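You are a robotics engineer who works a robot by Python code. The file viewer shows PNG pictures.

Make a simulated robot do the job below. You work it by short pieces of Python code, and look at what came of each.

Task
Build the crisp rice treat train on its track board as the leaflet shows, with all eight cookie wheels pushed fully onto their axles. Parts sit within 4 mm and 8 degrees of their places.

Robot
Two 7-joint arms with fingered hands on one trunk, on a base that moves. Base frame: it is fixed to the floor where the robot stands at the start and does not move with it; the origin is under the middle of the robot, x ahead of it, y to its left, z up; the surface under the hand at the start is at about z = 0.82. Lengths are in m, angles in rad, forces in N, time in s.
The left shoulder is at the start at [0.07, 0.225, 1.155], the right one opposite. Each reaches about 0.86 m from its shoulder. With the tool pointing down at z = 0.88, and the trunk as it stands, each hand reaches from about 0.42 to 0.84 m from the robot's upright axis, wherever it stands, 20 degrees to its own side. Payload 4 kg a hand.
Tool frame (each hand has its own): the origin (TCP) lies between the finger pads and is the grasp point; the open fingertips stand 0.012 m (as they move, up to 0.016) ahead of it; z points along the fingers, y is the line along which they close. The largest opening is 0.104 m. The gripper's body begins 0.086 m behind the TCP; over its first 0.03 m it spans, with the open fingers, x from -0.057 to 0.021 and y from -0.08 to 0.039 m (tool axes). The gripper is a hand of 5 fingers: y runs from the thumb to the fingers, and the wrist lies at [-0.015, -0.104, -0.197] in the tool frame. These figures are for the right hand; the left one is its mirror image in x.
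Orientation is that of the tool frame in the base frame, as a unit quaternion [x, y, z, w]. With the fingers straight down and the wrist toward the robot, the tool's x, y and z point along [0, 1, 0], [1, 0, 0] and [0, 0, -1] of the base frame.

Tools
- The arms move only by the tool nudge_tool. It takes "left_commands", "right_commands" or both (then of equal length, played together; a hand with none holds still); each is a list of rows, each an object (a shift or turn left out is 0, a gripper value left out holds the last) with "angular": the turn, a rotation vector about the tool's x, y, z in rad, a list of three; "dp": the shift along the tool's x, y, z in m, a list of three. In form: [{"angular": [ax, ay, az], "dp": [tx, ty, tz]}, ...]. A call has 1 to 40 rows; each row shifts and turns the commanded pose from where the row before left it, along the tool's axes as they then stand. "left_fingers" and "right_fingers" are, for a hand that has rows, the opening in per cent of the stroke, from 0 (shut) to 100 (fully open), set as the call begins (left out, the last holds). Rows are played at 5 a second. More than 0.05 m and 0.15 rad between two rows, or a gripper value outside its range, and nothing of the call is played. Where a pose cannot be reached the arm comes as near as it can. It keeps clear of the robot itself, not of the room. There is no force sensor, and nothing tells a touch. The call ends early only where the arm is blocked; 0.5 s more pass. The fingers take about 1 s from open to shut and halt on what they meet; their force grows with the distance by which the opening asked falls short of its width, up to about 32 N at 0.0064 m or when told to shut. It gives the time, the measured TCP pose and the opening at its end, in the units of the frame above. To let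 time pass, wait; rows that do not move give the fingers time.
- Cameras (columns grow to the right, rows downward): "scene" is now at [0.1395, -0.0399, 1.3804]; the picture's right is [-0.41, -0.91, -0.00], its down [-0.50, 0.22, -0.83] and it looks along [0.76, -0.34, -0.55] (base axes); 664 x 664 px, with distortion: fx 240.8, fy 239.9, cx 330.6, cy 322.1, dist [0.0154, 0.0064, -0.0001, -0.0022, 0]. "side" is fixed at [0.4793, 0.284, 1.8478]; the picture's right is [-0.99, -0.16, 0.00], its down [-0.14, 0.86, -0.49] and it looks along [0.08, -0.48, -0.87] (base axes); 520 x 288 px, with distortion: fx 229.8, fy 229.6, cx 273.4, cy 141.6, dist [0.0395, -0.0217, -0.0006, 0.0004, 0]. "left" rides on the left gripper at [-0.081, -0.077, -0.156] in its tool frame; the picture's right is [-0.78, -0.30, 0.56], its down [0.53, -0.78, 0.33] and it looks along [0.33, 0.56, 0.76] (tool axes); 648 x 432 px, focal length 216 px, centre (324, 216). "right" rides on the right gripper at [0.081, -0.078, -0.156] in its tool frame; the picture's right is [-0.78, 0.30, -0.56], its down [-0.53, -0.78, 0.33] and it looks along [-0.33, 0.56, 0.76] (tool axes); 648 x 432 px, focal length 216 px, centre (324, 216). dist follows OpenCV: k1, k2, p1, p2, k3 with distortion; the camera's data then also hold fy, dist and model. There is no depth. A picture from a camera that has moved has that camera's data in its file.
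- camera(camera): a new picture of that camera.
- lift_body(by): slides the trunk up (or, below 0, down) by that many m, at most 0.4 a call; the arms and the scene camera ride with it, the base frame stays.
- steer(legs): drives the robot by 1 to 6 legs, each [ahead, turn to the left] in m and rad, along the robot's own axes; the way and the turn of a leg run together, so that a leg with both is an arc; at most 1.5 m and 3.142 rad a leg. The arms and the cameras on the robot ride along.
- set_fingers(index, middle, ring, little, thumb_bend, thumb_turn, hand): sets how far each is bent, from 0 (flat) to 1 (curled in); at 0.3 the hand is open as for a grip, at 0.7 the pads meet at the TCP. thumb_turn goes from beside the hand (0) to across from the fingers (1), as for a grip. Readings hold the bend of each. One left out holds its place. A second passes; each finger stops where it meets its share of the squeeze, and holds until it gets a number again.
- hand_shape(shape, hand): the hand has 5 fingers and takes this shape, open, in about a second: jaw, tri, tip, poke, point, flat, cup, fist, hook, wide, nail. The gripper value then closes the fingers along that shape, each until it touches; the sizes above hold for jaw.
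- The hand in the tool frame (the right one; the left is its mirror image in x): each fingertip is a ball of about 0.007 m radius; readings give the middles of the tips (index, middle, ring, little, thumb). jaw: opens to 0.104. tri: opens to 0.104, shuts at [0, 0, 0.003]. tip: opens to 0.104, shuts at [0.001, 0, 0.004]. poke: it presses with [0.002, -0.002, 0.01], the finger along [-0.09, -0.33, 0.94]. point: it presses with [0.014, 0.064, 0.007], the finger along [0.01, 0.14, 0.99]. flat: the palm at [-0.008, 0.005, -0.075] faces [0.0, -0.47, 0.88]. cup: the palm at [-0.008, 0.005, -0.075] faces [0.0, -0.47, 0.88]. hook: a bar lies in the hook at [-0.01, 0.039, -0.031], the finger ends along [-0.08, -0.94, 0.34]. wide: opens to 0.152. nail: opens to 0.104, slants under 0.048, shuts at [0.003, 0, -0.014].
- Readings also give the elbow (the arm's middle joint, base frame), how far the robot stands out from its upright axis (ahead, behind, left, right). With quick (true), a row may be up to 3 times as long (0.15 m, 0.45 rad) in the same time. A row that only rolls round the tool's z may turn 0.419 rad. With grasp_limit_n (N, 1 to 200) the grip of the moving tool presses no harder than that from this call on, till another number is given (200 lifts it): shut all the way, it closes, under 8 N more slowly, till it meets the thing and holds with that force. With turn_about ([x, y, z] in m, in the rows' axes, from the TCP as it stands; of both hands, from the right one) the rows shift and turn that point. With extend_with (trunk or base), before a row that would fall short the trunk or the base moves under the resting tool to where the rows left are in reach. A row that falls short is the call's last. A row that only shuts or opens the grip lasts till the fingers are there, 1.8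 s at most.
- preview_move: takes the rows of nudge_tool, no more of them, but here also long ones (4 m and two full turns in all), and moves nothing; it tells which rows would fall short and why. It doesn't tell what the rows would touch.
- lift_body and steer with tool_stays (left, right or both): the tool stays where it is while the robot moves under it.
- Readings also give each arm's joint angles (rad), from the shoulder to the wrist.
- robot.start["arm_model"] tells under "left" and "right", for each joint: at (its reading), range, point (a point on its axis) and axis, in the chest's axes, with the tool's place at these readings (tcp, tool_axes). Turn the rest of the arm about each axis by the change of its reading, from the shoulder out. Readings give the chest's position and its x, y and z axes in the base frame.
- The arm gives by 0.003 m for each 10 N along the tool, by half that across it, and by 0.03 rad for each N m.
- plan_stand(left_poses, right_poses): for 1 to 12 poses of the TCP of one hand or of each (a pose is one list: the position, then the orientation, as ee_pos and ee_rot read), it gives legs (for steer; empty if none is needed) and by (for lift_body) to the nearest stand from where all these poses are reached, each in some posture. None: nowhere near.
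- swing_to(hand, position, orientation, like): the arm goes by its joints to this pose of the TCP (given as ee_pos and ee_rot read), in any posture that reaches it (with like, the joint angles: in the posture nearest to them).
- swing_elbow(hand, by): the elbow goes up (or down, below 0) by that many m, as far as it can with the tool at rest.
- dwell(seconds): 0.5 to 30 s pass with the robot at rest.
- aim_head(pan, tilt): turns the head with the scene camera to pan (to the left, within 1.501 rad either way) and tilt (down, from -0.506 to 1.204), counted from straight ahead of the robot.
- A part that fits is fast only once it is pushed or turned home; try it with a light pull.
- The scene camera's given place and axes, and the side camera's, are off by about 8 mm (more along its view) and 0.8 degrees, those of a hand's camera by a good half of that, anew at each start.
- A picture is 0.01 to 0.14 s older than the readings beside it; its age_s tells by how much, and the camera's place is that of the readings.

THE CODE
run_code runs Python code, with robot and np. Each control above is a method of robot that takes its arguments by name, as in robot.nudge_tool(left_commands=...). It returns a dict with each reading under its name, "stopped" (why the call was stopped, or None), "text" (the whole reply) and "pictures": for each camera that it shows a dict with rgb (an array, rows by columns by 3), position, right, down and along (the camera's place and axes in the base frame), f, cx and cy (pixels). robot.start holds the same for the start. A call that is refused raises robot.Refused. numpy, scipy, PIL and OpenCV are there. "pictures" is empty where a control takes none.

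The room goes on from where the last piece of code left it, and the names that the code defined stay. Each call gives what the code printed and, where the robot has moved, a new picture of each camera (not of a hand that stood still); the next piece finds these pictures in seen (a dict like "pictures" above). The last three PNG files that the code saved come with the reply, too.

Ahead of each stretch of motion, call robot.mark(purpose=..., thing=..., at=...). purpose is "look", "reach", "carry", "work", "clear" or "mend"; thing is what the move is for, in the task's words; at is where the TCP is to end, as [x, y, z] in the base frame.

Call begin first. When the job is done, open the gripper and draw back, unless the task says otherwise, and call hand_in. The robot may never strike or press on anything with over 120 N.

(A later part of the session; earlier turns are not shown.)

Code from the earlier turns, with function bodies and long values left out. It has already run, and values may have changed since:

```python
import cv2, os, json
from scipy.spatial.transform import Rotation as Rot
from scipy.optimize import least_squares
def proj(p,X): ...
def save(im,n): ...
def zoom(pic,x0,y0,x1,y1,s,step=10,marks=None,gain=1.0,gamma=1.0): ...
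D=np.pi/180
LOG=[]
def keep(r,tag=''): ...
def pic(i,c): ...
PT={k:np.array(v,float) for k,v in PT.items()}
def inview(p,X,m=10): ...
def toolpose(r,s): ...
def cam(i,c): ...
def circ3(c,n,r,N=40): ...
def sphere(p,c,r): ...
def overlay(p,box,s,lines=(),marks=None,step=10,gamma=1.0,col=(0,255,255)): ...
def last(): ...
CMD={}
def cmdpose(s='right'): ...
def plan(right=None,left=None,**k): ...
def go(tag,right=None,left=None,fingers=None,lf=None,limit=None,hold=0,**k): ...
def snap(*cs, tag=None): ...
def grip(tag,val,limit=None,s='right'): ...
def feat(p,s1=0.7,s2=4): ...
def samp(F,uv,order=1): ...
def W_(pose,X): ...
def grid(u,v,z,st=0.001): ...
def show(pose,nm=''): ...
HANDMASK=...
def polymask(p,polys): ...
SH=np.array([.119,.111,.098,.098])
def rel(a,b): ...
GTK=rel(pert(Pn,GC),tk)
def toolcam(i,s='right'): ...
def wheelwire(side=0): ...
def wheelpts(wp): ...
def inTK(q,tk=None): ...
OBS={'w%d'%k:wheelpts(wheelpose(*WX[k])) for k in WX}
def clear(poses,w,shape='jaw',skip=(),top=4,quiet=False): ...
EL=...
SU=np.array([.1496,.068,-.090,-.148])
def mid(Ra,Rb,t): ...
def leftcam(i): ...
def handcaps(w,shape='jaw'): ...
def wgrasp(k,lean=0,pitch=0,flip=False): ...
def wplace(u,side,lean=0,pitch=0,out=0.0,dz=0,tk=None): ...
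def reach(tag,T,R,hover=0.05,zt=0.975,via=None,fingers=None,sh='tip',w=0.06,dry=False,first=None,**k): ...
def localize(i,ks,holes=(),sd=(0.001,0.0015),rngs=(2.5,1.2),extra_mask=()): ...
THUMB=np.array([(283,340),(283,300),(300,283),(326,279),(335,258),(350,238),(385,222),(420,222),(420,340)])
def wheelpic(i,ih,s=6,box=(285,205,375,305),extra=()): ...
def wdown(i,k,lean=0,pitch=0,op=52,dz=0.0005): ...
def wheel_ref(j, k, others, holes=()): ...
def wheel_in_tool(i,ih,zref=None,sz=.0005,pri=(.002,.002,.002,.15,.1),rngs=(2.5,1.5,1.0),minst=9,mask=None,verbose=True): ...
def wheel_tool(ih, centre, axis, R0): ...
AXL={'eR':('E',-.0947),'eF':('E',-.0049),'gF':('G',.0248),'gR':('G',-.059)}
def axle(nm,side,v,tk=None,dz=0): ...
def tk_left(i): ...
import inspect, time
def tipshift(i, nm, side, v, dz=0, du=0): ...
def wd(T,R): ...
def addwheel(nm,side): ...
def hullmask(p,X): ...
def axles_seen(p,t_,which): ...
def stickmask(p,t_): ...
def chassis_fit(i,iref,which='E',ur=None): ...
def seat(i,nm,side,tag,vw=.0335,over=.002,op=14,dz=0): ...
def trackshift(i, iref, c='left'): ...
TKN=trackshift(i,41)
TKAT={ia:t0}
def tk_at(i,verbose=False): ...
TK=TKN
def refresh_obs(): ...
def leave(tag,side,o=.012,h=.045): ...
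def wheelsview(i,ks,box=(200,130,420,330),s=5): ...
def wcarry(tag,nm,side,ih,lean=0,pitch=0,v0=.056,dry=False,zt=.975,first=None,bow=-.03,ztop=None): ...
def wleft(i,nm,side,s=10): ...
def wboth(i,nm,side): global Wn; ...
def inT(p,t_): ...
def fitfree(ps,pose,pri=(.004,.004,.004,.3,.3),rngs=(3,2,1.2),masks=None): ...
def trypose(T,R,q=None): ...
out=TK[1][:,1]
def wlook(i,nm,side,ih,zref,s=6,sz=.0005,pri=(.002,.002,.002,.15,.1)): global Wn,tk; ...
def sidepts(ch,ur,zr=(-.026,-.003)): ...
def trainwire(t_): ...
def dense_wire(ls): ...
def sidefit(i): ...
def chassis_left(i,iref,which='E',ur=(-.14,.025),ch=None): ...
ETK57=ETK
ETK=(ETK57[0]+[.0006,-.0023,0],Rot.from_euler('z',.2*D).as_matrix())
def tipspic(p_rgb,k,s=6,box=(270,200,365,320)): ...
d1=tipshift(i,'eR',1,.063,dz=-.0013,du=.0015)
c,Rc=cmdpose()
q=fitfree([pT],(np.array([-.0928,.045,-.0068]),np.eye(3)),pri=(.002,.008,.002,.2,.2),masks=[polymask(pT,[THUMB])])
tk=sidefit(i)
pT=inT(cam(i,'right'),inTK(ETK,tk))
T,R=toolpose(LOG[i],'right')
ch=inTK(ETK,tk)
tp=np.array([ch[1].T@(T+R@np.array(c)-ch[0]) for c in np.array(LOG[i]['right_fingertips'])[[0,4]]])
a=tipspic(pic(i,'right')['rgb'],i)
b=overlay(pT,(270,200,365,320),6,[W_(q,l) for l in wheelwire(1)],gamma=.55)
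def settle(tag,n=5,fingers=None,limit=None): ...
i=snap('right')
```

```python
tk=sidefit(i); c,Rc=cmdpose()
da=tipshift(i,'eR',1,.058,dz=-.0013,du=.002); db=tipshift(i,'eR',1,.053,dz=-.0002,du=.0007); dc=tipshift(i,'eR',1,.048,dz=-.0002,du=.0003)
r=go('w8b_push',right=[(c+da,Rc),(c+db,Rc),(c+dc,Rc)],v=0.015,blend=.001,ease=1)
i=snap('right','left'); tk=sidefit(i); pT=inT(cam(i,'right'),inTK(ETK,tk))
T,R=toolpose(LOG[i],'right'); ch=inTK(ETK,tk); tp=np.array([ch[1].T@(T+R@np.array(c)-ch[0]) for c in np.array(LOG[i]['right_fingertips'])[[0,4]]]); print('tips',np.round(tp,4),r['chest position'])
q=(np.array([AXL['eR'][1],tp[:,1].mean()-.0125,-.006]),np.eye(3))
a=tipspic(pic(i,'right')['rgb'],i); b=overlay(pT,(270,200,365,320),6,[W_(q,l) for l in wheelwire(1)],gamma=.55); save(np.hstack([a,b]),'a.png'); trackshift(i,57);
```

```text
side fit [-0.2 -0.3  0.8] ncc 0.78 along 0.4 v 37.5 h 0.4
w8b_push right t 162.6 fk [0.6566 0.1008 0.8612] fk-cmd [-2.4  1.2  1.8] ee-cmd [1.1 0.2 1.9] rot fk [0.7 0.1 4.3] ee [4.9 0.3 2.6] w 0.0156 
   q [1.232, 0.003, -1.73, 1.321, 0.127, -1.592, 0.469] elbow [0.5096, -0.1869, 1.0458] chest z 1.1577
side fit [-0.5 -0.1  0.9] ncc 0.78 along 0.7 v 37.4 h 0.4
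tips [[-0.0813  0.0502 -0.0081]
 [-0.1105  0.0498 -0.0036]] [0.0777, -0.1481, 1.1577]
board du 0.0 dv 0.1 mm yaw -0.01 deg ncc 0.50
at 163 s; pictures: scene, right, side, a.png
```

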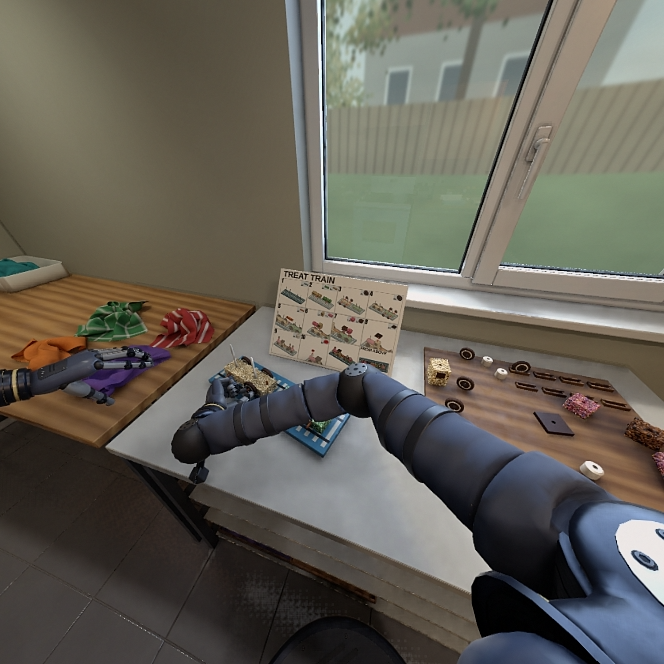

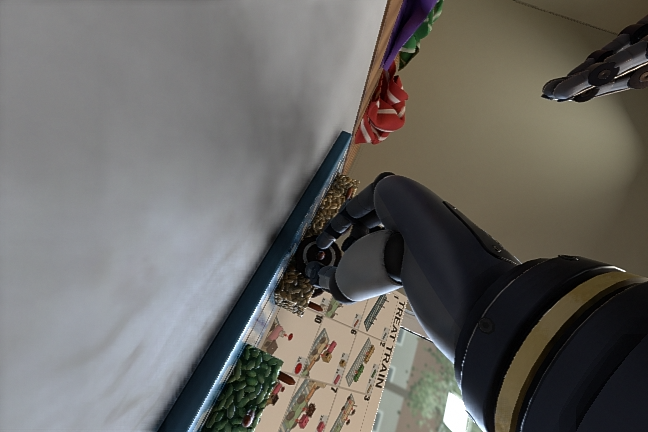

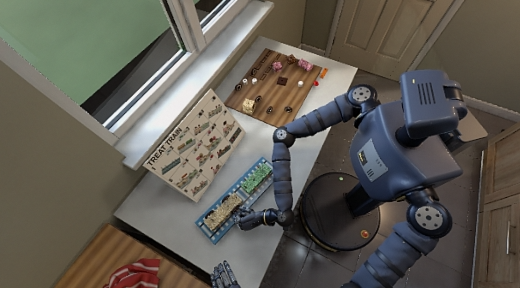

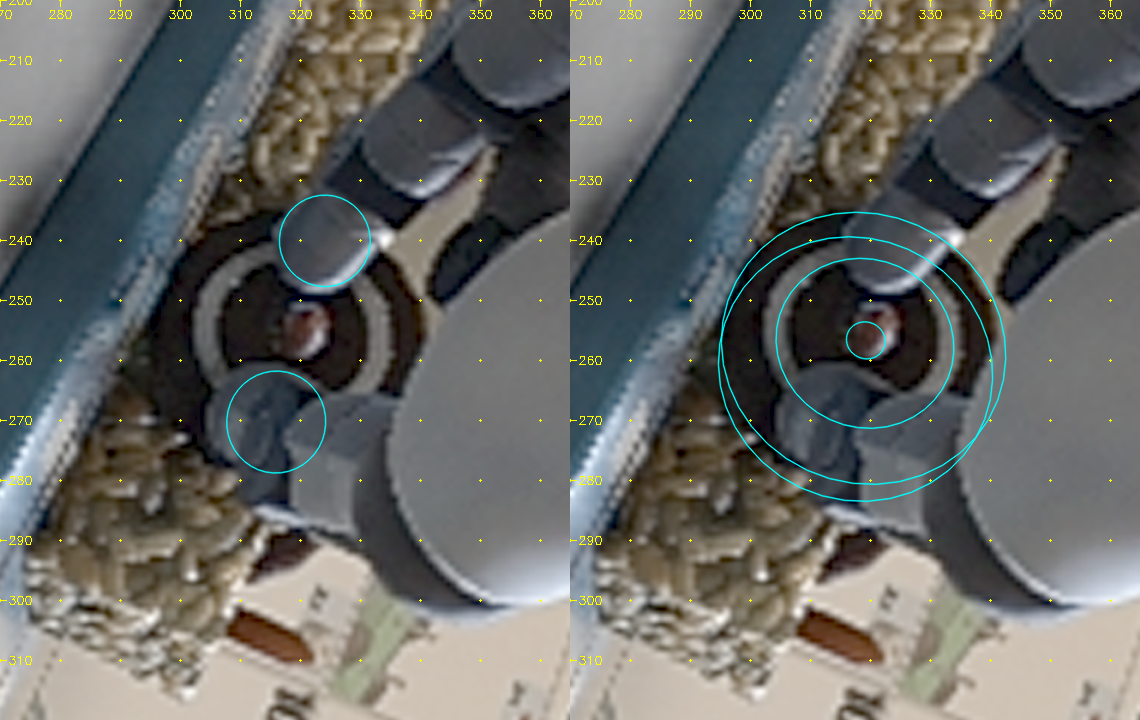

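```python
c,Rc=cmdpose(); dd=-out*.0098+TK[1][:,0]*.0007
r=go('w8b_seat',right=[(c+dd,Rc)],v=0.015,ease=1,nmin=4)
i=snap('right','left'); tk=sidefit(i); pT=inT(cam(i,'right'),inTK(ETK,tk))
T,R=toolpose(LOG[i],'right'); ch=inTK(ETK,tk); tp=np.array([ch[1].T@(T+R@np.array(c)-ch[0]) for c in np.array(LOG[i]['right_fingertips'])[[0,4]]]); print('tips',np.round(tp,4),r['chest position'])
q=(np.array([AXL['eR'][1],.030,-.006]),np.eye(3))
a=tipspic(pic(i,'right')['rgb'],i); b=overlay(pT,(270,200,365,320),6,[W_(q,l) for l in wheelwire(1)],gamma=.55); save(np.hstack([a,b]),'a.png'); trackshift(i,57);
```

```text
w8b_seat right t 164.4 fk [0.6653 0.0992 0.8618] fk-cmd [-2.9  4.   2.3] ee-cmd [-3.3  3.   3.5] rot fk [4.2 0.8 8.3] ee [5.5 1.5 9.6] w 0.0135 
   q [1.236, 0.017, -1.724, 1.319, 0.127, -1.571, 0.463] elbow [0.5114, -0.1873, 1.0454] chest z 1.1565
side fit [ 1.6 -0.6  0.5] ncc 0.75 along -1.4 v 37.8 h 0.7
tips [[-0.0807  0.0422 -0.0065]
 [-0.1093  0.0423 -0.0035]] [0.0785, -0.1479, 1.1565]
board du 0.3 dv -2.5 mm yaw -0.40 deg ncc 0.60
at 164 s; pictures: scene, right, side, a.png
```

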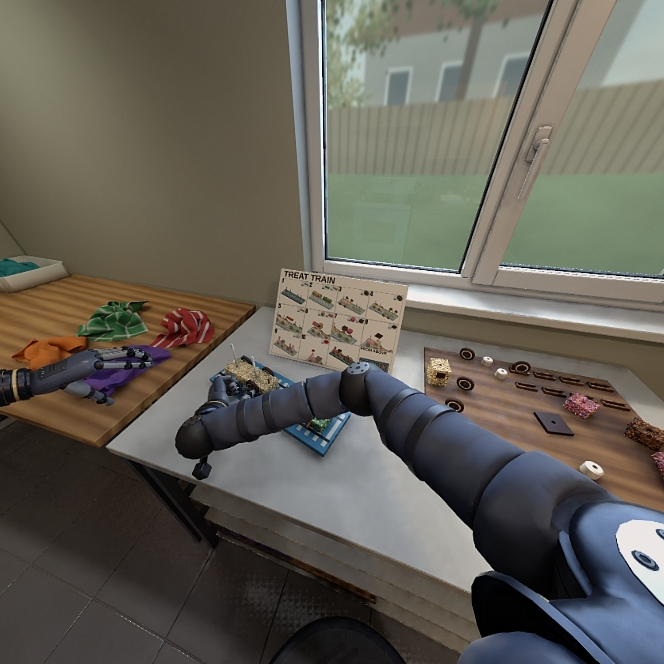

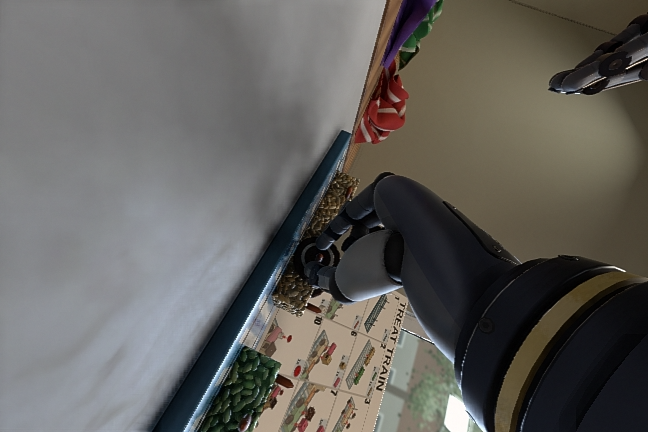

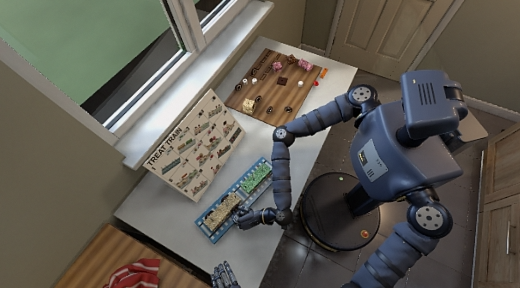

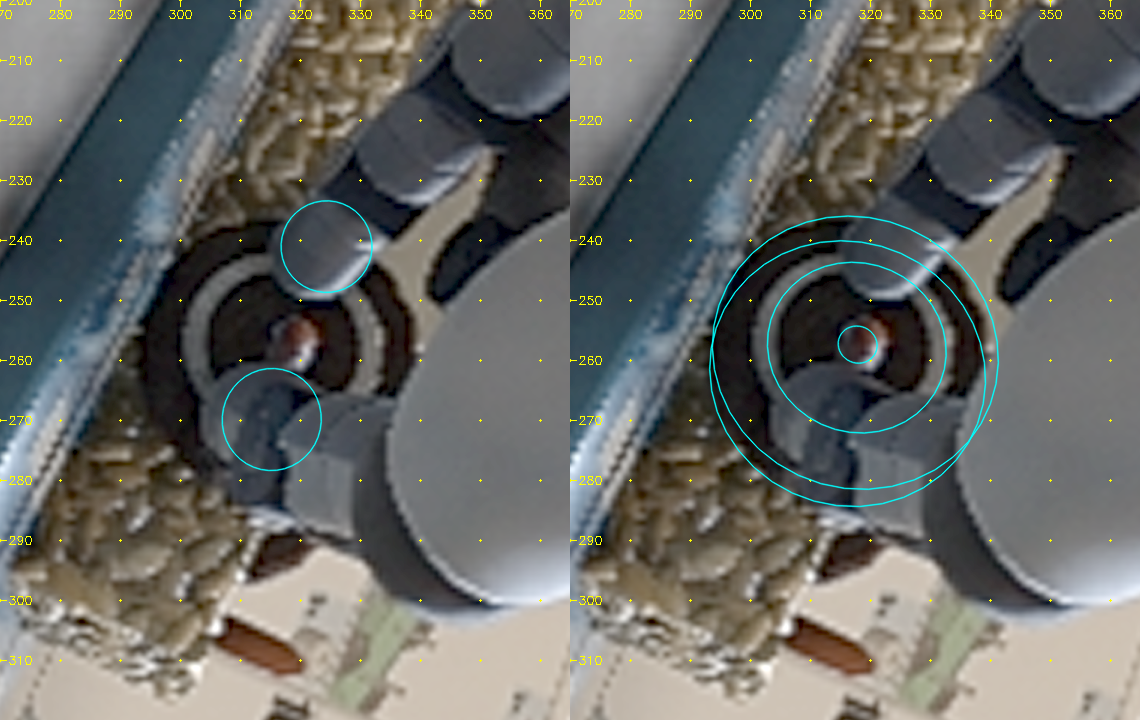

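```python
def relcam(k,kref,X):
    # camera shift against the engine between two pictures with the same attitude
    p,p0=cam(k,'right'),cam(kref,'right'); t0=TKAT[kref]; d=np.zeros(4); P_=lambda d:(t0[0]+t0[1]@d[:3],Rot.from_euler('z',d[3]).as_matrix()@t0[1])
    ok=np.ones(len(X),bool)
    for pp in (p,p0):
        uv=proj(pp,W_(t0,X)); m=cv2.dilate(polymask(pp,[HANDMASK['right'],hullmask(pp,wheelpts(inTK((W_(ETK,[AXL['eR'][1],.038,-.006])[0],np.eye(3)),t0)))]),np.ones((7,7))); ii=np.clip(np.round(uv).astype(int),0,[647,431]); ok&=(m[ii[:,1],ii[:,0]]==0)&(uv[:,1]<426)
    X=X[ok]
    for s1 in (2.5,1.5,.8):
        a=samp(feat(p0,s1),proj(p0,W_(t0,X))); F=feat(p,s1)
        f=lambda d:np.r_[.3*(lambda e:e/np.sqrt(1+(e/.7)**2))(samp(F,proj(p,W_(P_(d),X)))-a),d/[.005,.01,.002,.02]]
        s=least_squares(f,d,x_scale=[.001]*3+[.01],jac=lambda d:np.stack([(f(d+h)-f(d-h))/(2*h.sum()) for h in np.diag([1e-4]*3+[1e-3])],1)); d=s.x
    print(k,'vs',kref,np.round(d*1e3,1),'at axle dv %.1f'%((d[1]+d[3]*.055)*1e3),'ncc %.2f'%np.corrcoef(a,samp(F,proj(p,W_(P_(d),X))))[0,1],len(X)); return P_(d)
print([(k,L['tag']) for k,L in enumerate(LOG) if k>72])
XA=np.vstack([sidepts(ETK,(-.142,.025)),sidepts(GTK,(0,.058))])
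tN=relcam(i,i-1,XA); TKAT[i]=tk=tN
for k in (i-1,i):
    pT=inT(cam(k,'right'),inTK(ETK,TKAT[k])); pc=toolcam(k); tp=np.array(LOG[k]['right_fingertips'])[[0,4]]
    m=polymask(pT,[THUMB]+[sphere(pc,c,.0095) if False else cv2.convexHull(proj(pc,sphere(pc,c,.0095)).astype(np.float32)).reshape(-1,2) for c in tp]+[np.array([(305,266),(340,262),(340,290),(305,290)]),np.array([(318,240),(335,215),(345,235),(332,247)])])
    q=fitfree([pT],(np.array([AXL['eR'][1],.035,-.006]),np.eye(3)),pri=(.001,.008,.002,.1,.1),masks=[m])
    T,R=toolpose(LOG[k],'right'); ch=inTK(ETK,TKAT[k]); print('   tips',np.round([ch[1].T@(T+R@np.array(c)-ch[0]) for c in tp],4).tolist())
save(np.hstack([zoom(cam(k,'right'),290,225,350,285,9,gamma=.45) for k in (74,i-1,i)]),'a.png')
```

```text
[(73, 'w8b_ease'), (74, 'w8b_open'), (75, 'w8b_out'), (76, 'w8b_out2'), (77, 'w8b_tips'), (78, 'w8b_wait'), (79, 'w8b_push'), (80, 'w8b_seat')]
80 vs 79 [ 1.9 -3.3 -0.6 -1.7] at axle dv -3.4 ncc 0.89 927
centre [-93.8  37.4  -6.8] axis [0.03  0.999 0.017] n [28] mad [0.06] sd [ 0.7  1.4  0.1 45.9 43.6]
   tips [[-0.0813, 0.0502, -0.0081], [-0.1105, 0.0498, -0.0036]]
centre [-94.3  32.2  -6.3] axis [-0.003  1.     0.007] n [28] mad [0.05] sd [ 0.7  1.3  0.1 47.8 48.2]
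   tips [[-0.0804, 0.0452, -0.0063], [-0.1091, 0.0452, -0.0032]]
at 164 s; pictures: a.png
```

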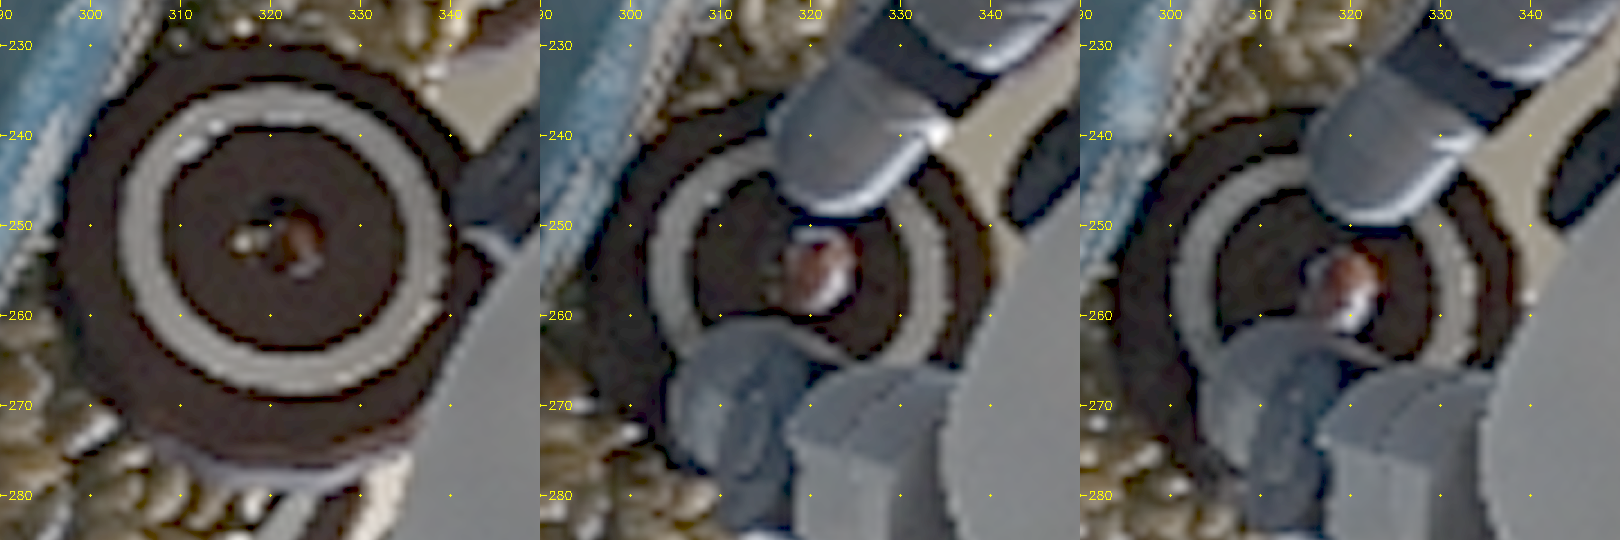

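```python
c,Rc=cmdpose(); R35=wplace(0,1,30,0)[1]; e=c+out*.028+[0,0,.055]
robot.mark(purpose='clear',thing='cookie wheel',at=e.tolist())
wp=[(c+out*.016+[0,0,.002],Rc),(e,R35)]; pl=plan(wp,v=.1,w=.55,blend=.006,ease=1)['right']; clear(pl[1:],.014,'tip')
go('w8b_leave',right=wp,v=.1,w=.55,blend=.006,ease=1)
i=snap('right','left')
TK=trackshift(i,57); tk=tk_at(i,True); tl=tk_left(i)
qE=chassis_left(i,57,ur=(-.065,.025),ch=ETK57)
```

```text
clear mm [('engine', 5.4, 14), ('board', 20.1, 2), ('table', 36.3, 2), ('s1', 41.7, 2)]
w8b_leave right t 166.4 fk [0.6448 0.1097 0.917 ] fk-cmd [-1.2  0.9  2.6] ee-cmd [-2.1  1.7  0.8] rot fk [3.9 0.3 5.4] ee [2.4 2.1 5.9] w 0.0152 
   q [1.248, 0.187, -1.347, 1.531, 0.473, -1.463, 0.508] elbow [0.5345, -0.2389, 1.0579] chest z 1.1578
board du 0.4 dv -1.9 mm yaw -0.42 deg ncc 0.97
track 81 right n 129 mad 0.10 d mm/mrad [-0.  -1.   0.6  0.8  0.2  1.9] bias [ 0.01 -0.01 -0.13] sd [0.1 0.2 0.2 2.5 1.3 1.4]
track 81 left n 209 mad 0.11 d mm/mrad [-0.2 -0.3 -0.6  0.   0.2  0.5] bias [ 0.17  0.05 -0.05] sd [0.1 0.3 0.2 1.  0.7 1.6]
81 chassis du 3.2 dv -3.0 yaw 0.89 ncc 0.74
at 166 s; pictures: scene, right, side
```

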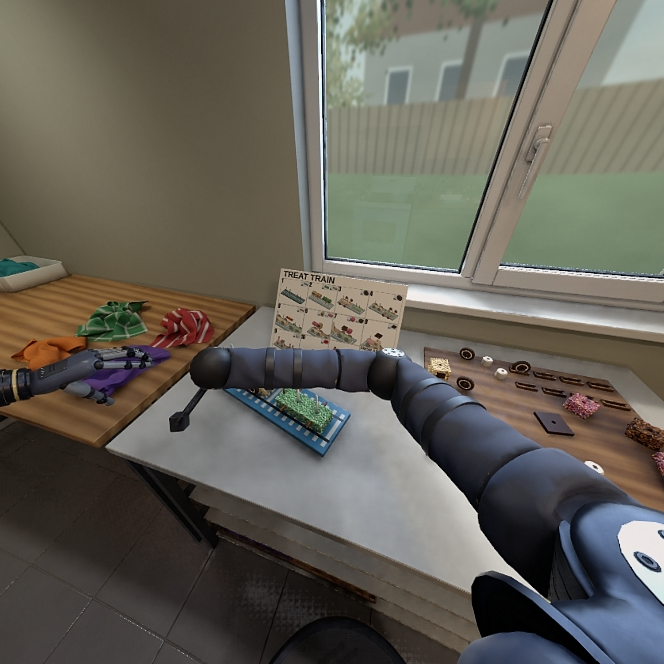

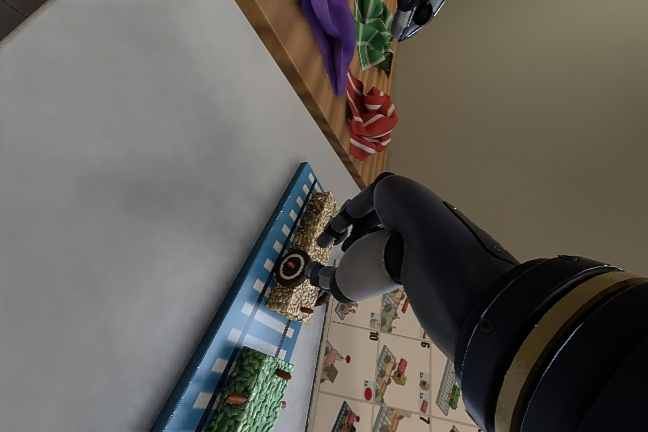

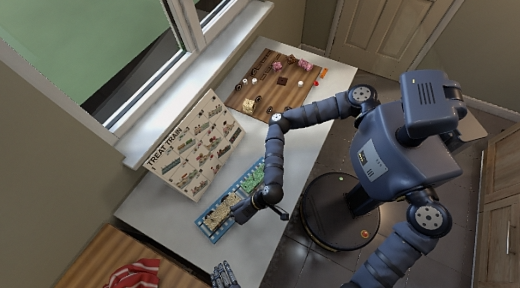

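```python
TK57=TKN
def chassis_left(i,iref,tkref,ch,ur,vr=(-.02,.02),skip=()):
    pr,pn=leftcam(iref),leftcam(i)
    g=np.array(np.meshgrid(np.arange(*ur,.0015),np.arange(-.026,-.003,.0015))).reshape(2,-1).T
    X=np.vstack([grid(ur,vr,0,st=.002),np.c_[g[:,0],np.full(len(g),.025),g[:,1]]])
    for a_,b_ in skip: X=X[(X[:,0]<a_)|(X[:,0]>b_)]
    P_=lambda d:inTK((ch[0]+[d[0],d[1],0],Rot.from_euler('z',d[2]).as_matrix()@ch[1])); d=np.zeros(3)
    for s1 in (1.5,1,.6):
        a=samp(feat(pr,s1),proj(pr,W_(inTK(ch,tkref),X))); F=feat(pn,s1)
        f=lambda d:np.r_[(lambda e:e/np.sqrt(1+(e/.5)**2))(samp(F,proj(pn,W_(P_(d),X)))-a),d/[.002,.002,.03]]
        if s1==1: d=min([np.array([du,dv,y*D]) for du in np.arange(-.002,.0021,.001) for dv in np.arange(-.003,.0021,.001) for y in np.arange(-2,2.1,1)],key=lambda d:(f(d)**2).sum())
        d=least_squares(f,d,x_scale=[.001,.001,.01],jac=lambda d:np.stack([(f(d+h)-f(d-h))/(2*h.sum()) for h in np.diag([1e-4]*2+[1e-3])],1)).x
    q=rel(P_(d),TK); print(i,'ncc %.2f'%np.corrcoef(a,samp(F,proj(pn,W_(P_(d),X))))[0,1],end=' '); show(q,'chassis'); return q
qE=chassis_left(i,57,TK57,ETK57,(-.14,.025),skip=[(-.125,-.06)])
prT,plT=inT(cam(i,'right'),inTK(qE,tk)),inT(cam(i,'left'),inTK(qE,tl))
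q=fitfree([prT,plT],(np.array([AXL['eR'][1],.031,-.006]),np.eye(3)),pri=(.002,.004,.002,.1,.1),masks=[polymask(prT,[THUMB,np.array([(303,260),(330,255),(330,292),(303,285)])]),None])
wire=[W_(q,l) for l in wheelwire(1)]+[circ3([AXL[n][1],v_,-.0055],[0,1,0],r_) for n in('eR','eF') for v_,r_ in ((.039,.003),(.044,.0012))]+[l for l in EL[:6]]
a=overlay(prT,(260,180,350,300),7,wire,gamma=.6); b=overlay(plT,(370,140,450,230),9.34,wire,gamma=.7); h=min(len(a),len(b)); save(np.hstack([a[:h],b[:h]]),'a.png')
```

```text
81 ncc 0.79 chassis [0.1508 0.001  0.0301] ypr [1.9 0.  0. ]
centre [-94.6  30.6  -6.7] axis [0.005 1.    0.009] n [64, 64] mad [0.07, 0.05] sd [ 0.1  0.2  0.1  8.9 10.3]
at 166 s; pictures: a.png
```

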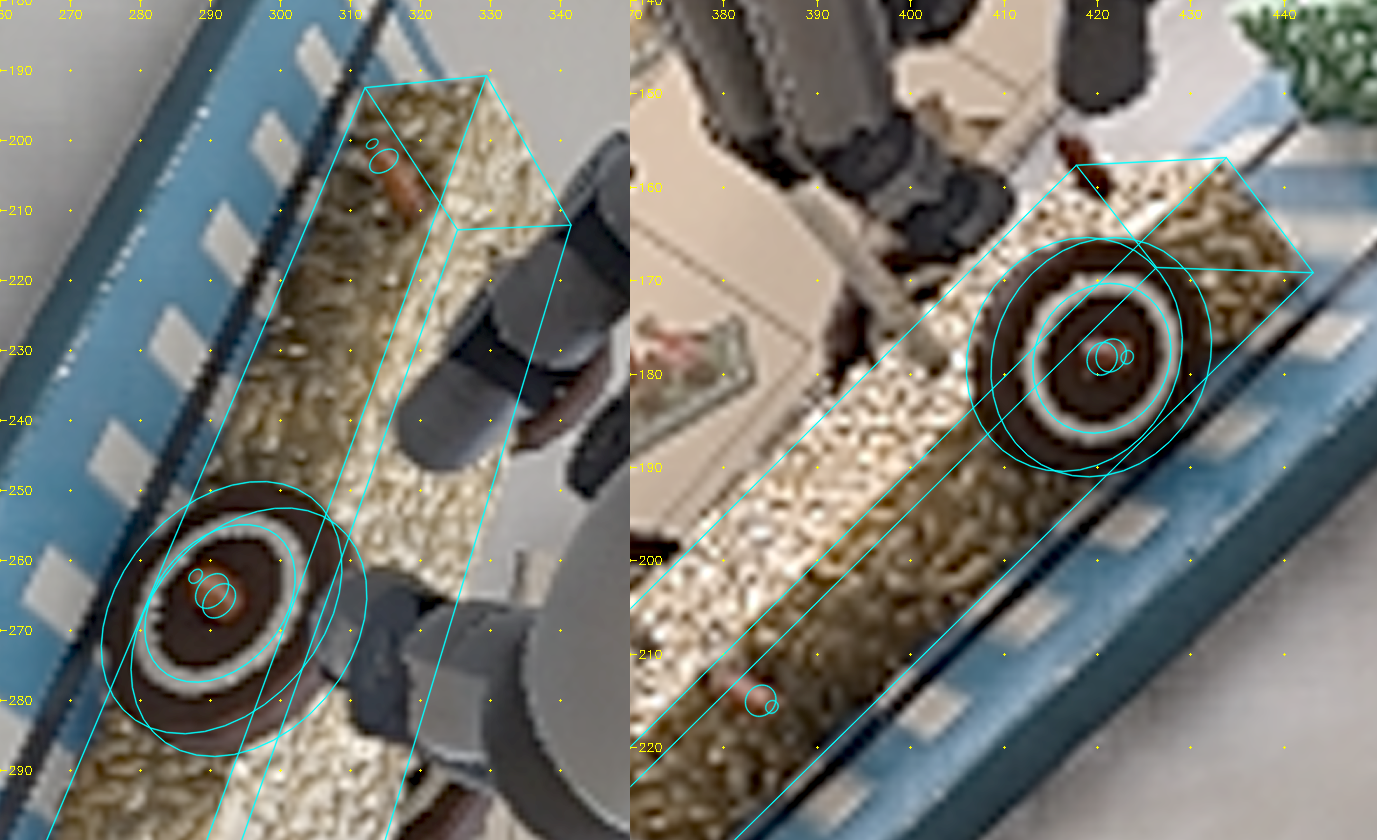

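```python
ETK=qE
for a_ in (('eR',-1),('eF',-1),('eR',1)): addwheel(*a_)
for k in range(4): OBS['s%d'%k]=W_(TK,np.array([[SU[k]+.003*np.cos(a),.003*np.sin(a),z] for z in np.linspace(0,SH[k],30) for a in np.arange(4)*np.pi/2]))
for pitch in (0,-8,-15):
    Tg,Rg=wgrasp(7,35,pitch); print(pitch,round(wd(Tg,Rg),3),round(wd(Tg+[0,0,.045],Rg),3),end=' '); clear([(Tg,Rg),(Tg+[0,0,.03],Rg)],.056,'tip',top=3)
T,R=wgrasp(7,35,-8); c,Rc=cmdpose()
kw=dict(first=[(np.r_[c[:2],.985],Rc)],via=[(np.array([.72,-.30,.99]),mid(Rc,R,.5))],fingers=52,hover=.045)
reach('w7_hover',T,R,dry=True,**kw)
```

```text
0 0.625 0.617 clear mm [('w7', 4.5, 2), ('m2', 13.3, 1), ('m1', 32.8, 1)]
-8 0.609 0.602 clear mm [('w7', 4.5, 2), ('m2', 7.5, 0), ('m1', 31.2, 1)]
-15 0.597 0.59 clear mm [('m2', 1.7, 0), ('w7', 4.4, 14), ('m1', 30.0, 1)]
24 rows
clear mm [('w7', 21.5, 2), ('s1', 40.1, 2), ('m2', 40.4, 2), ('m1', 46.6, 2)]
ik err 0.0000 margin 0.31 [ 1.38  1.61 -1.72  0.82  2.55 -0.96 -2.24] elbow z 1.15
not played
at 166 s; pictures: none, as the robot has not moved
```

```python
T,R=wgrasp(7,35,-4); kw['via']=[(np.array([.72,-.30,.99]),mid(Rc,R,.5))]
robot.mark(purpose='reach',thing='cookie wheel',at=T.tolist())
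r=reach('w7_hover',T,R,**kw)
i=snap('right'); print(np.array(r['right_fingertips'])[[0,4]])
localize(i,[6,7],holes=[k for k in ('m2','roof') if inview(cam(i,'right'),PT[k],5)])
save(wheelsview(i,[6,7],box=(220,160,400,330),s=5),'a.png')
```

```text
24 rows
clear mm [('w7', 23.7, 2), ('s1', 40.2, 2), ('m2', 42.0, 2), ('m1', 47.8, 2)]
ik err 0.0000 margin 0.17 [ 1.38  1.6  -1.78  0.76  2.69 -1.01 -2.31] elbow z 1.15
w7_hover right t 171.5 fk [ 0.7615 -0.7195  0.8997] fk-cmd [ 1.1  1.8 -0. ] ee-cmd [ 0.9  2.5 -2. ] rot fk [9.1 3.1 5.4] ee [9.1 3.3 5.4] w 0.053 
   q [1.164, 1.59, -1.555, 0.744, 2.695, -1.028, -2.306] elbow [0.3749, -0.6259, 1.1471] chest z 1.1543
[[ 0.0002  0.0345  0.0038]
 [-0.0003 -0.0352  0.0031]]
localize [-1.7 -2.6  0.2  0.6 -0.5  1.2] {6: (28, 0.17), 7: (45, 0.08)}
at 172 s; pictures: scene, right, side, a.png
```

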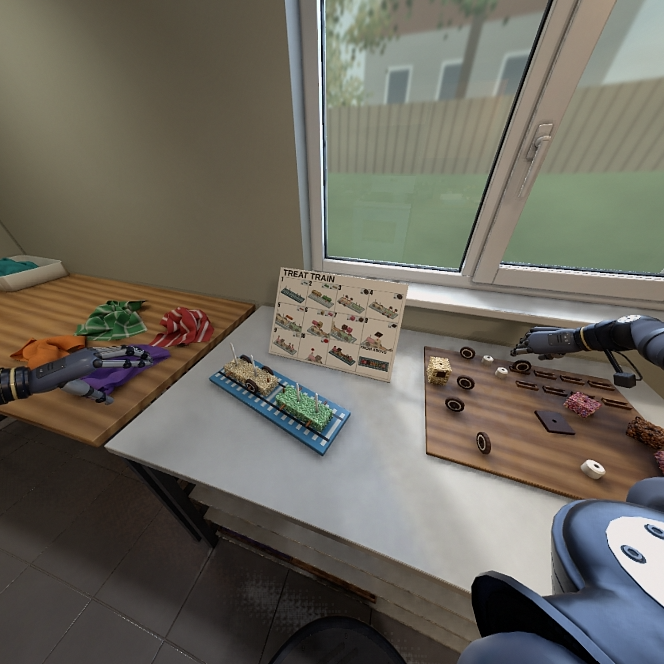

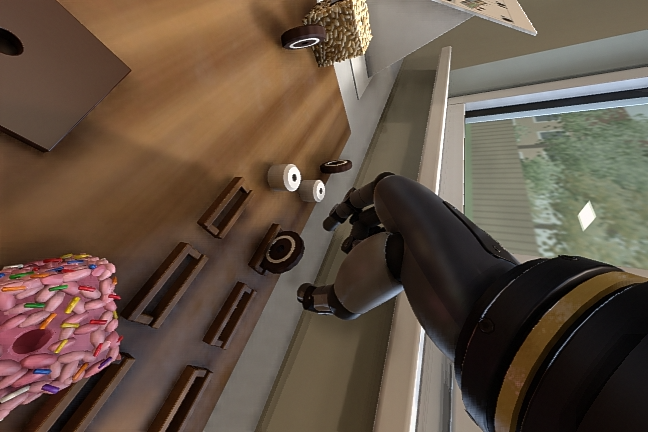

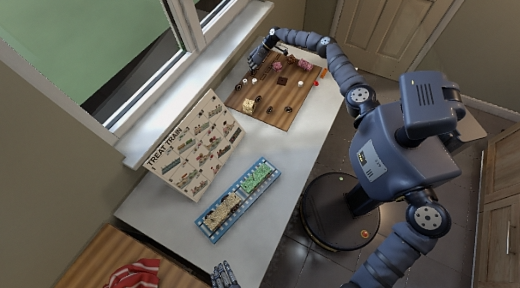

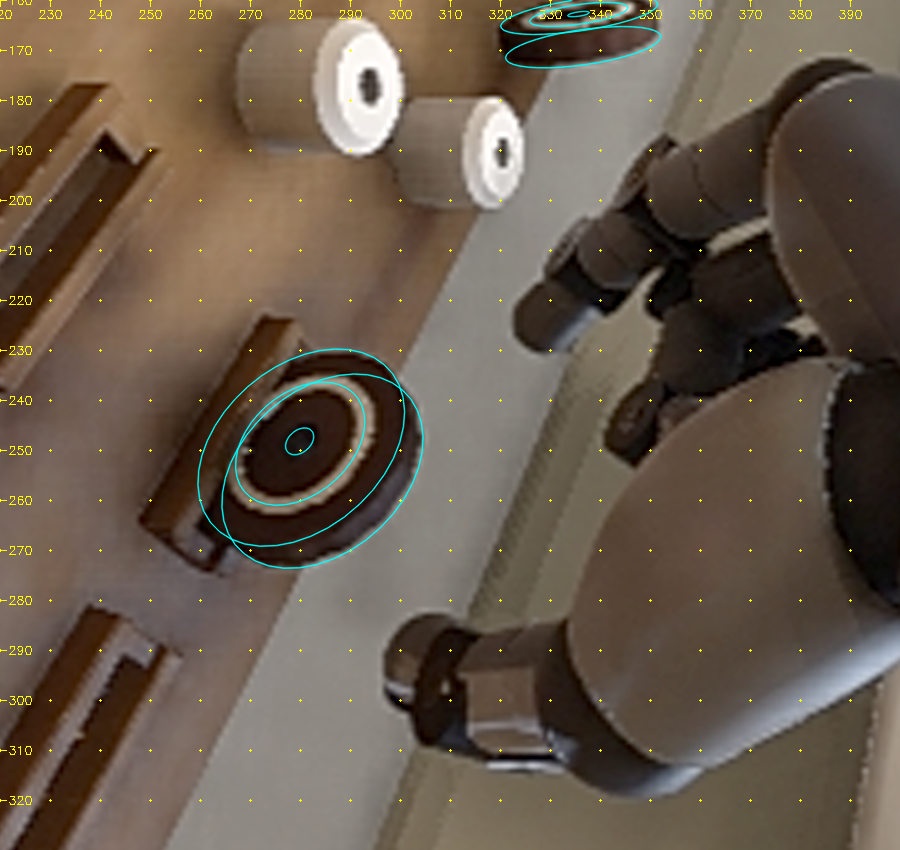

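```python
i7h=i; TIPC=np.array([-0.0006,0,.0038])
j,ih=wdown(i,7,35,-4,op=None,dz=-.0005)
ZR=wheel_ref(j,7,[6],holes=[k for k in ('m2',) if inview(cam(j,'right'),PT[k],5)]); save(wheelpic(j,ih),'a.png')
```

```text
w7_down right t 173.3 fk [ 0.762  -0.7223  0.8552] fk-cmd [ 1.5  2.1 -0.7] ee-cmd [ 1.8  3.  -2.9] rot fk [0.2 2.4 0.7] ee [-1.6  2.6  0.1] w 0.053 
   q [0.906, 1.531, -1.468, 0.689, 2.88, -0.965, -2.436] elbow [0.3878, -0.6183, 1.1343] chest z 1.1543
[[ 0.0002  0.0345  0.0038]
 [-0.0096 -0.0033 -0.047 ]
 [-0.0003 -0.0352  0.0031]]
wheel in tool mm [-0.6 -0.7  3.3] axle dir [ 0.817 -0.007 -0.576] n 59 mad 0.09 sd [0.3 0.6 0.3 3.9 5.5]
localize [-1.  -2.7  0.3  0.8 -0.   0.7] {6: (29, 0.17), 7: (42, 0.07)}
static [-0.4 -0.8  3.1]
at 173 s; pictures: scene, right, side, a.png
```

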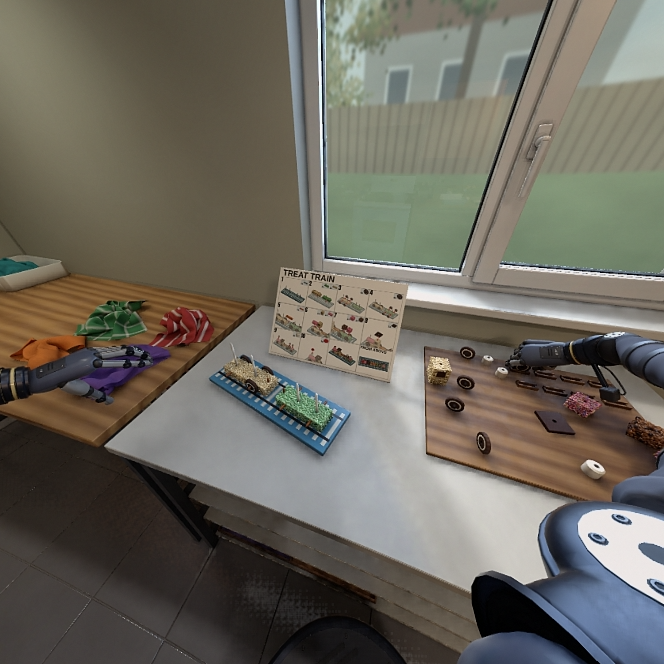

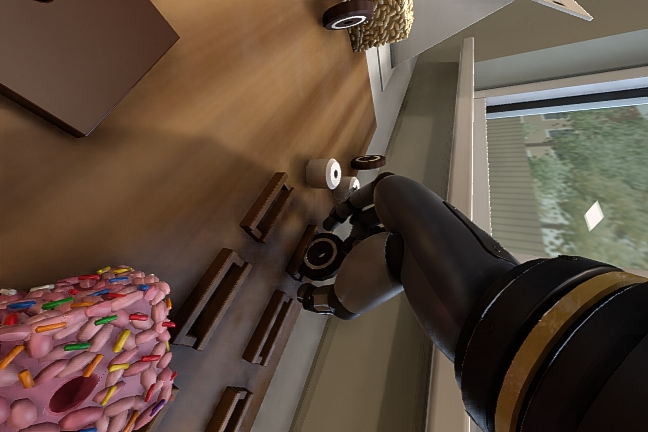

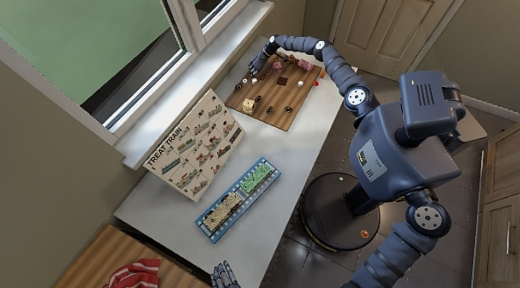

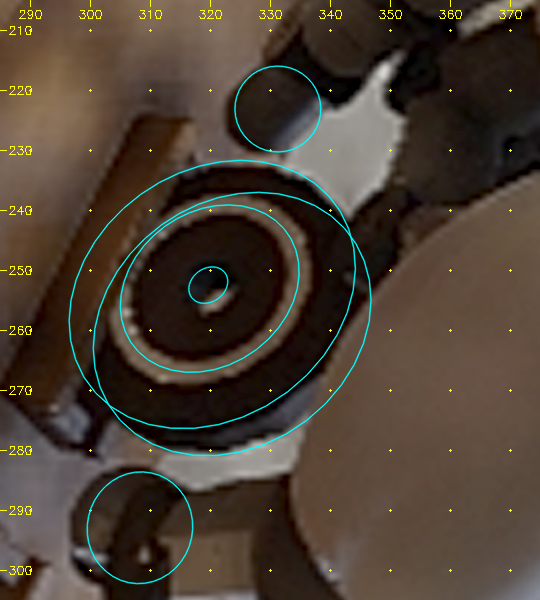

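```python
r=grip('w7_close',0,14); j=snap('right')
ih=wheel_in_tool(j,ih,ZR); save(wheelpic(j,ih),'a.png')
OBS.pop('w7',None)
wcarry('w7_carry','eF',1,ih,35,5,dry=True,bow=-.02,zt=1.0,ztop=.99)
```

```text
w7_close right t 174.4 fk [ 0.762  -0.7227  0.856 ] fk-cmd [1.6 1.6 0.1] ee-cmd [ 1.9  3.  -2.5] rot fk [-0.   1.1 -0. ] ee [-1.6  2.6  0.1] w 0.0402 
   q [0.909, 1.532, -1.47, 0.689, 2.88, -0.965, -2.436] elbow [0.3878, -0.6183, 1.1343] chest z 1.1543
   tips [[-0.0003, 0.0263, 0.0049], [-0.0086, -0.0028, -0.0493], [-0.0246, -0.0071, -0.0571], [-0.0366, -0.0088, -0.0635], [0.0, -0.0276, 0.0034]] [0.55, 0.94, 0.96, 0.98, 0.53, 1.0]
wheel in tool mm [-0.9  0.   3. ] axle dir [ 0.825 -0.01  -0.565] n 63 mad 0.08 sd [ 0.3  0.6  0.3 12.5 12.1]
29 rows
clear mm [('board', 13.4, 14), ('engine', 16.6, 14), ('table', 29.5, 14), ('s0', 37.9, 9)]
ik err 0.0000 margin 0.02 [ 1.24 -0.04 -1.46  1.03  0.35 -1.13  0.52] elbow z 1.05
held clear mm [('board', 4.0), ('engine', 7.0), ('table', 19.6), ('s1', 31.3)]
not played
every row is in reach
right fingertips at the last pose, as now bent (base frame): [[0.718, 0.205, 0.86], [0.681, 0.189, 0.907], [0.686, 0.179, 0.921], [0.69, 0.175, 0.933], [0.689, 0.159, 0.856]]
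at 174 s; pictures: scene, right, side, a.png
```

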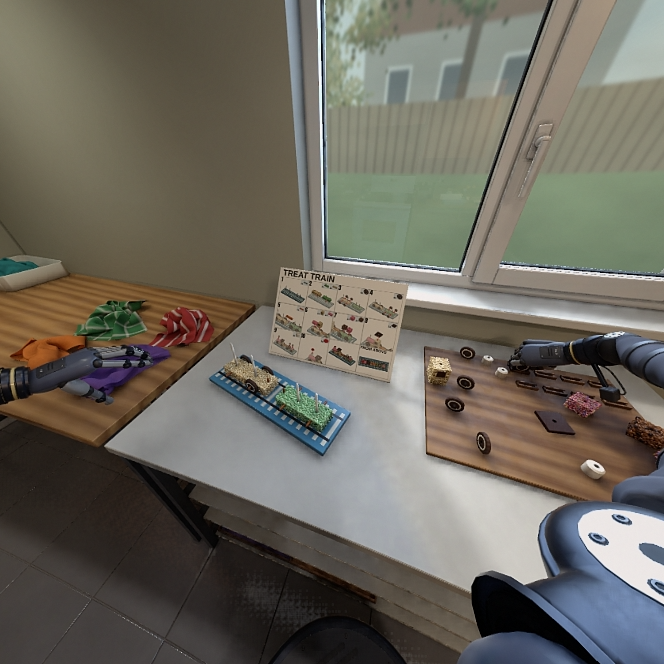

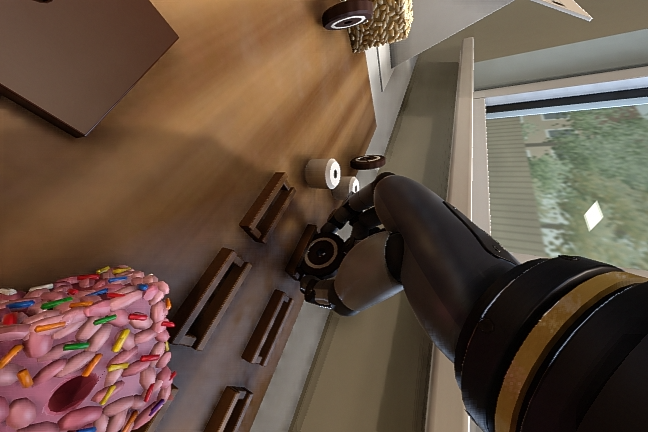

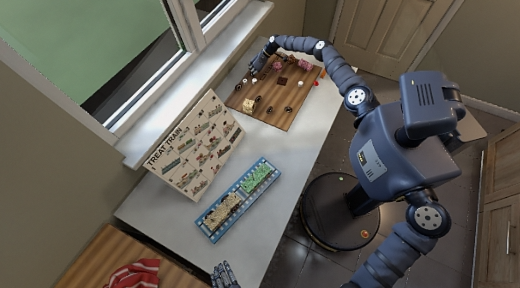

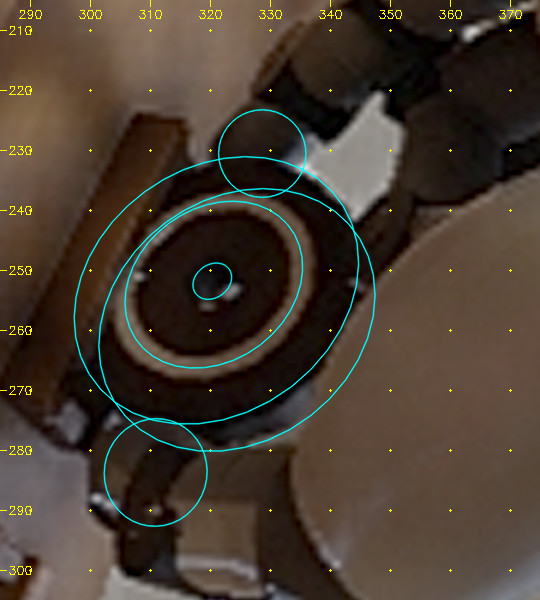

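```python
def lefthand_obs():
    T,R=toolpose(last(),'left'); A,B,r_=handcaps(.104,'jaw'); M=np.array([-1,1,1]); P=[]
    sph=np.array([[np.cos(a)*np.cos(b),np.sin(a)*np.cos(b),np.sin(b)] for a in np.arange(6)*np.pi/3 for b in(-1,0,1)])
    for a,b,r in zip(A*M,B*M,r_):
        for t in np.linspace(0,1,4): P.append(T+(a+(b-a)*t+sph*r)@R.T)
    OBS['lefthand']=np.vstack(P)
lefthand_obs()
src=inspect.getsource(wcarry).replace("(.012 if side<0 else .03)","vo").replace("ztop=None)","ztop=None,vo=.012)").replace("m=clear(pl[1:],.04,'tip')","m=clear(pl[1:],.04,'tip',top=6)")
exec(src)
c,Rc=cmdpose(); R0=wplace(0,1,35,5)[1]
for vo in (.012,.03):
    T2,R2=wheel_tool(ih,*axle('eF',1,.056+vo),R0); print(vo,end=' '); clear([(np.r_[T2[:2],z],R2) for z in np.arange(.86,1.0,.01)],.04,'tip',skip=('board','table','engine'))
r=wcarry('w7_carry','eF',1,ih,35,5,bow=-.02,zt=1.0,ztop=.99,vo=.014)
i=snap('right','left')
ih=wlook(i,'eF',1,ih,ZR); wboth(i,'eF',1)
```

```text
0.012 clear mm [('lefthand', 44.2, 15), ('on_eR1', 46.6, 14), ('s0', 49.7, 9), ('s1', 73.7, 14)]
0.03 clear mm [('lefthand', 32.8, 15), ('on_eR1', 59.6, 14), ('s0', 67.6, 9), ('s1', 88.3, 14)]
29 rows
clear mm [('board', 13.4, 14), ('engine', 16.6, 14), ('table', 29.5, 14), ('s0', 37.9, 9), ('m2', 38.5, 1), ('on_eR1', 39.6, 14)]
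ik err 0.0000 margin 0.02 [ 1.24 -0.04 -1.46  1.03  0.34 -1.13  0.52] elbow z 1.05
held clear mm [('board', 4.0), ('engine', 7.0), ('table', 19.6), ('s1', 26.3)]
w7_carry right t 180.7 fk [0.6989 0.1822 0.8611] fk-cmd [-0.6  1.  -0.4] ee-cmd [ 1.4  1.1 -1.1] rot fk [ 1.5 -1.8  4.3] ee [-0.8 -1.9  4.8] w 0.0384 
   q [1.272, -0.033, -1.513, 1.037, 0.386, -1.121, 0.552] elbow [0.5074, -0.1712, 1.058] chest z 1.1529
wheel in tool mm [-0.8  0.4  2.7] axle dir [ 0.816  0.004 -0.579] n 64 mad 0.05 sd [ 0.3  0.5  0.3 10.5 11.3]
track 85 right n 24 mad 0.08 d mm/mrad [-0.5  0.7  0.5  0.   0.8  4.8] bias [ 0.08 -0.03 -0.11] sd [0.2 0.6 0.4 3.  2.2 4.9]
wheel vs axle mm: along track 1.0  v 58.7  height -0.1  tilt deg yaw 0.8 roll 1.0
track 85 left n 164 mad 0.12 d mm/mrad [-0.5 -0.8 -1.  -0.1  0.7 -0.4] bias [ 0.19  0.07 -0.09] sd [0.2 0.4 0.2 1.  0.7 1.8]
left camera: along 1.4 height -0.4 (shift from right camera 0.4 -0.3) n 64
BOTH along 1.3 v 58.4 height -0.4
at 181 s; pictures: scene, right, side, a.png, b.png
```

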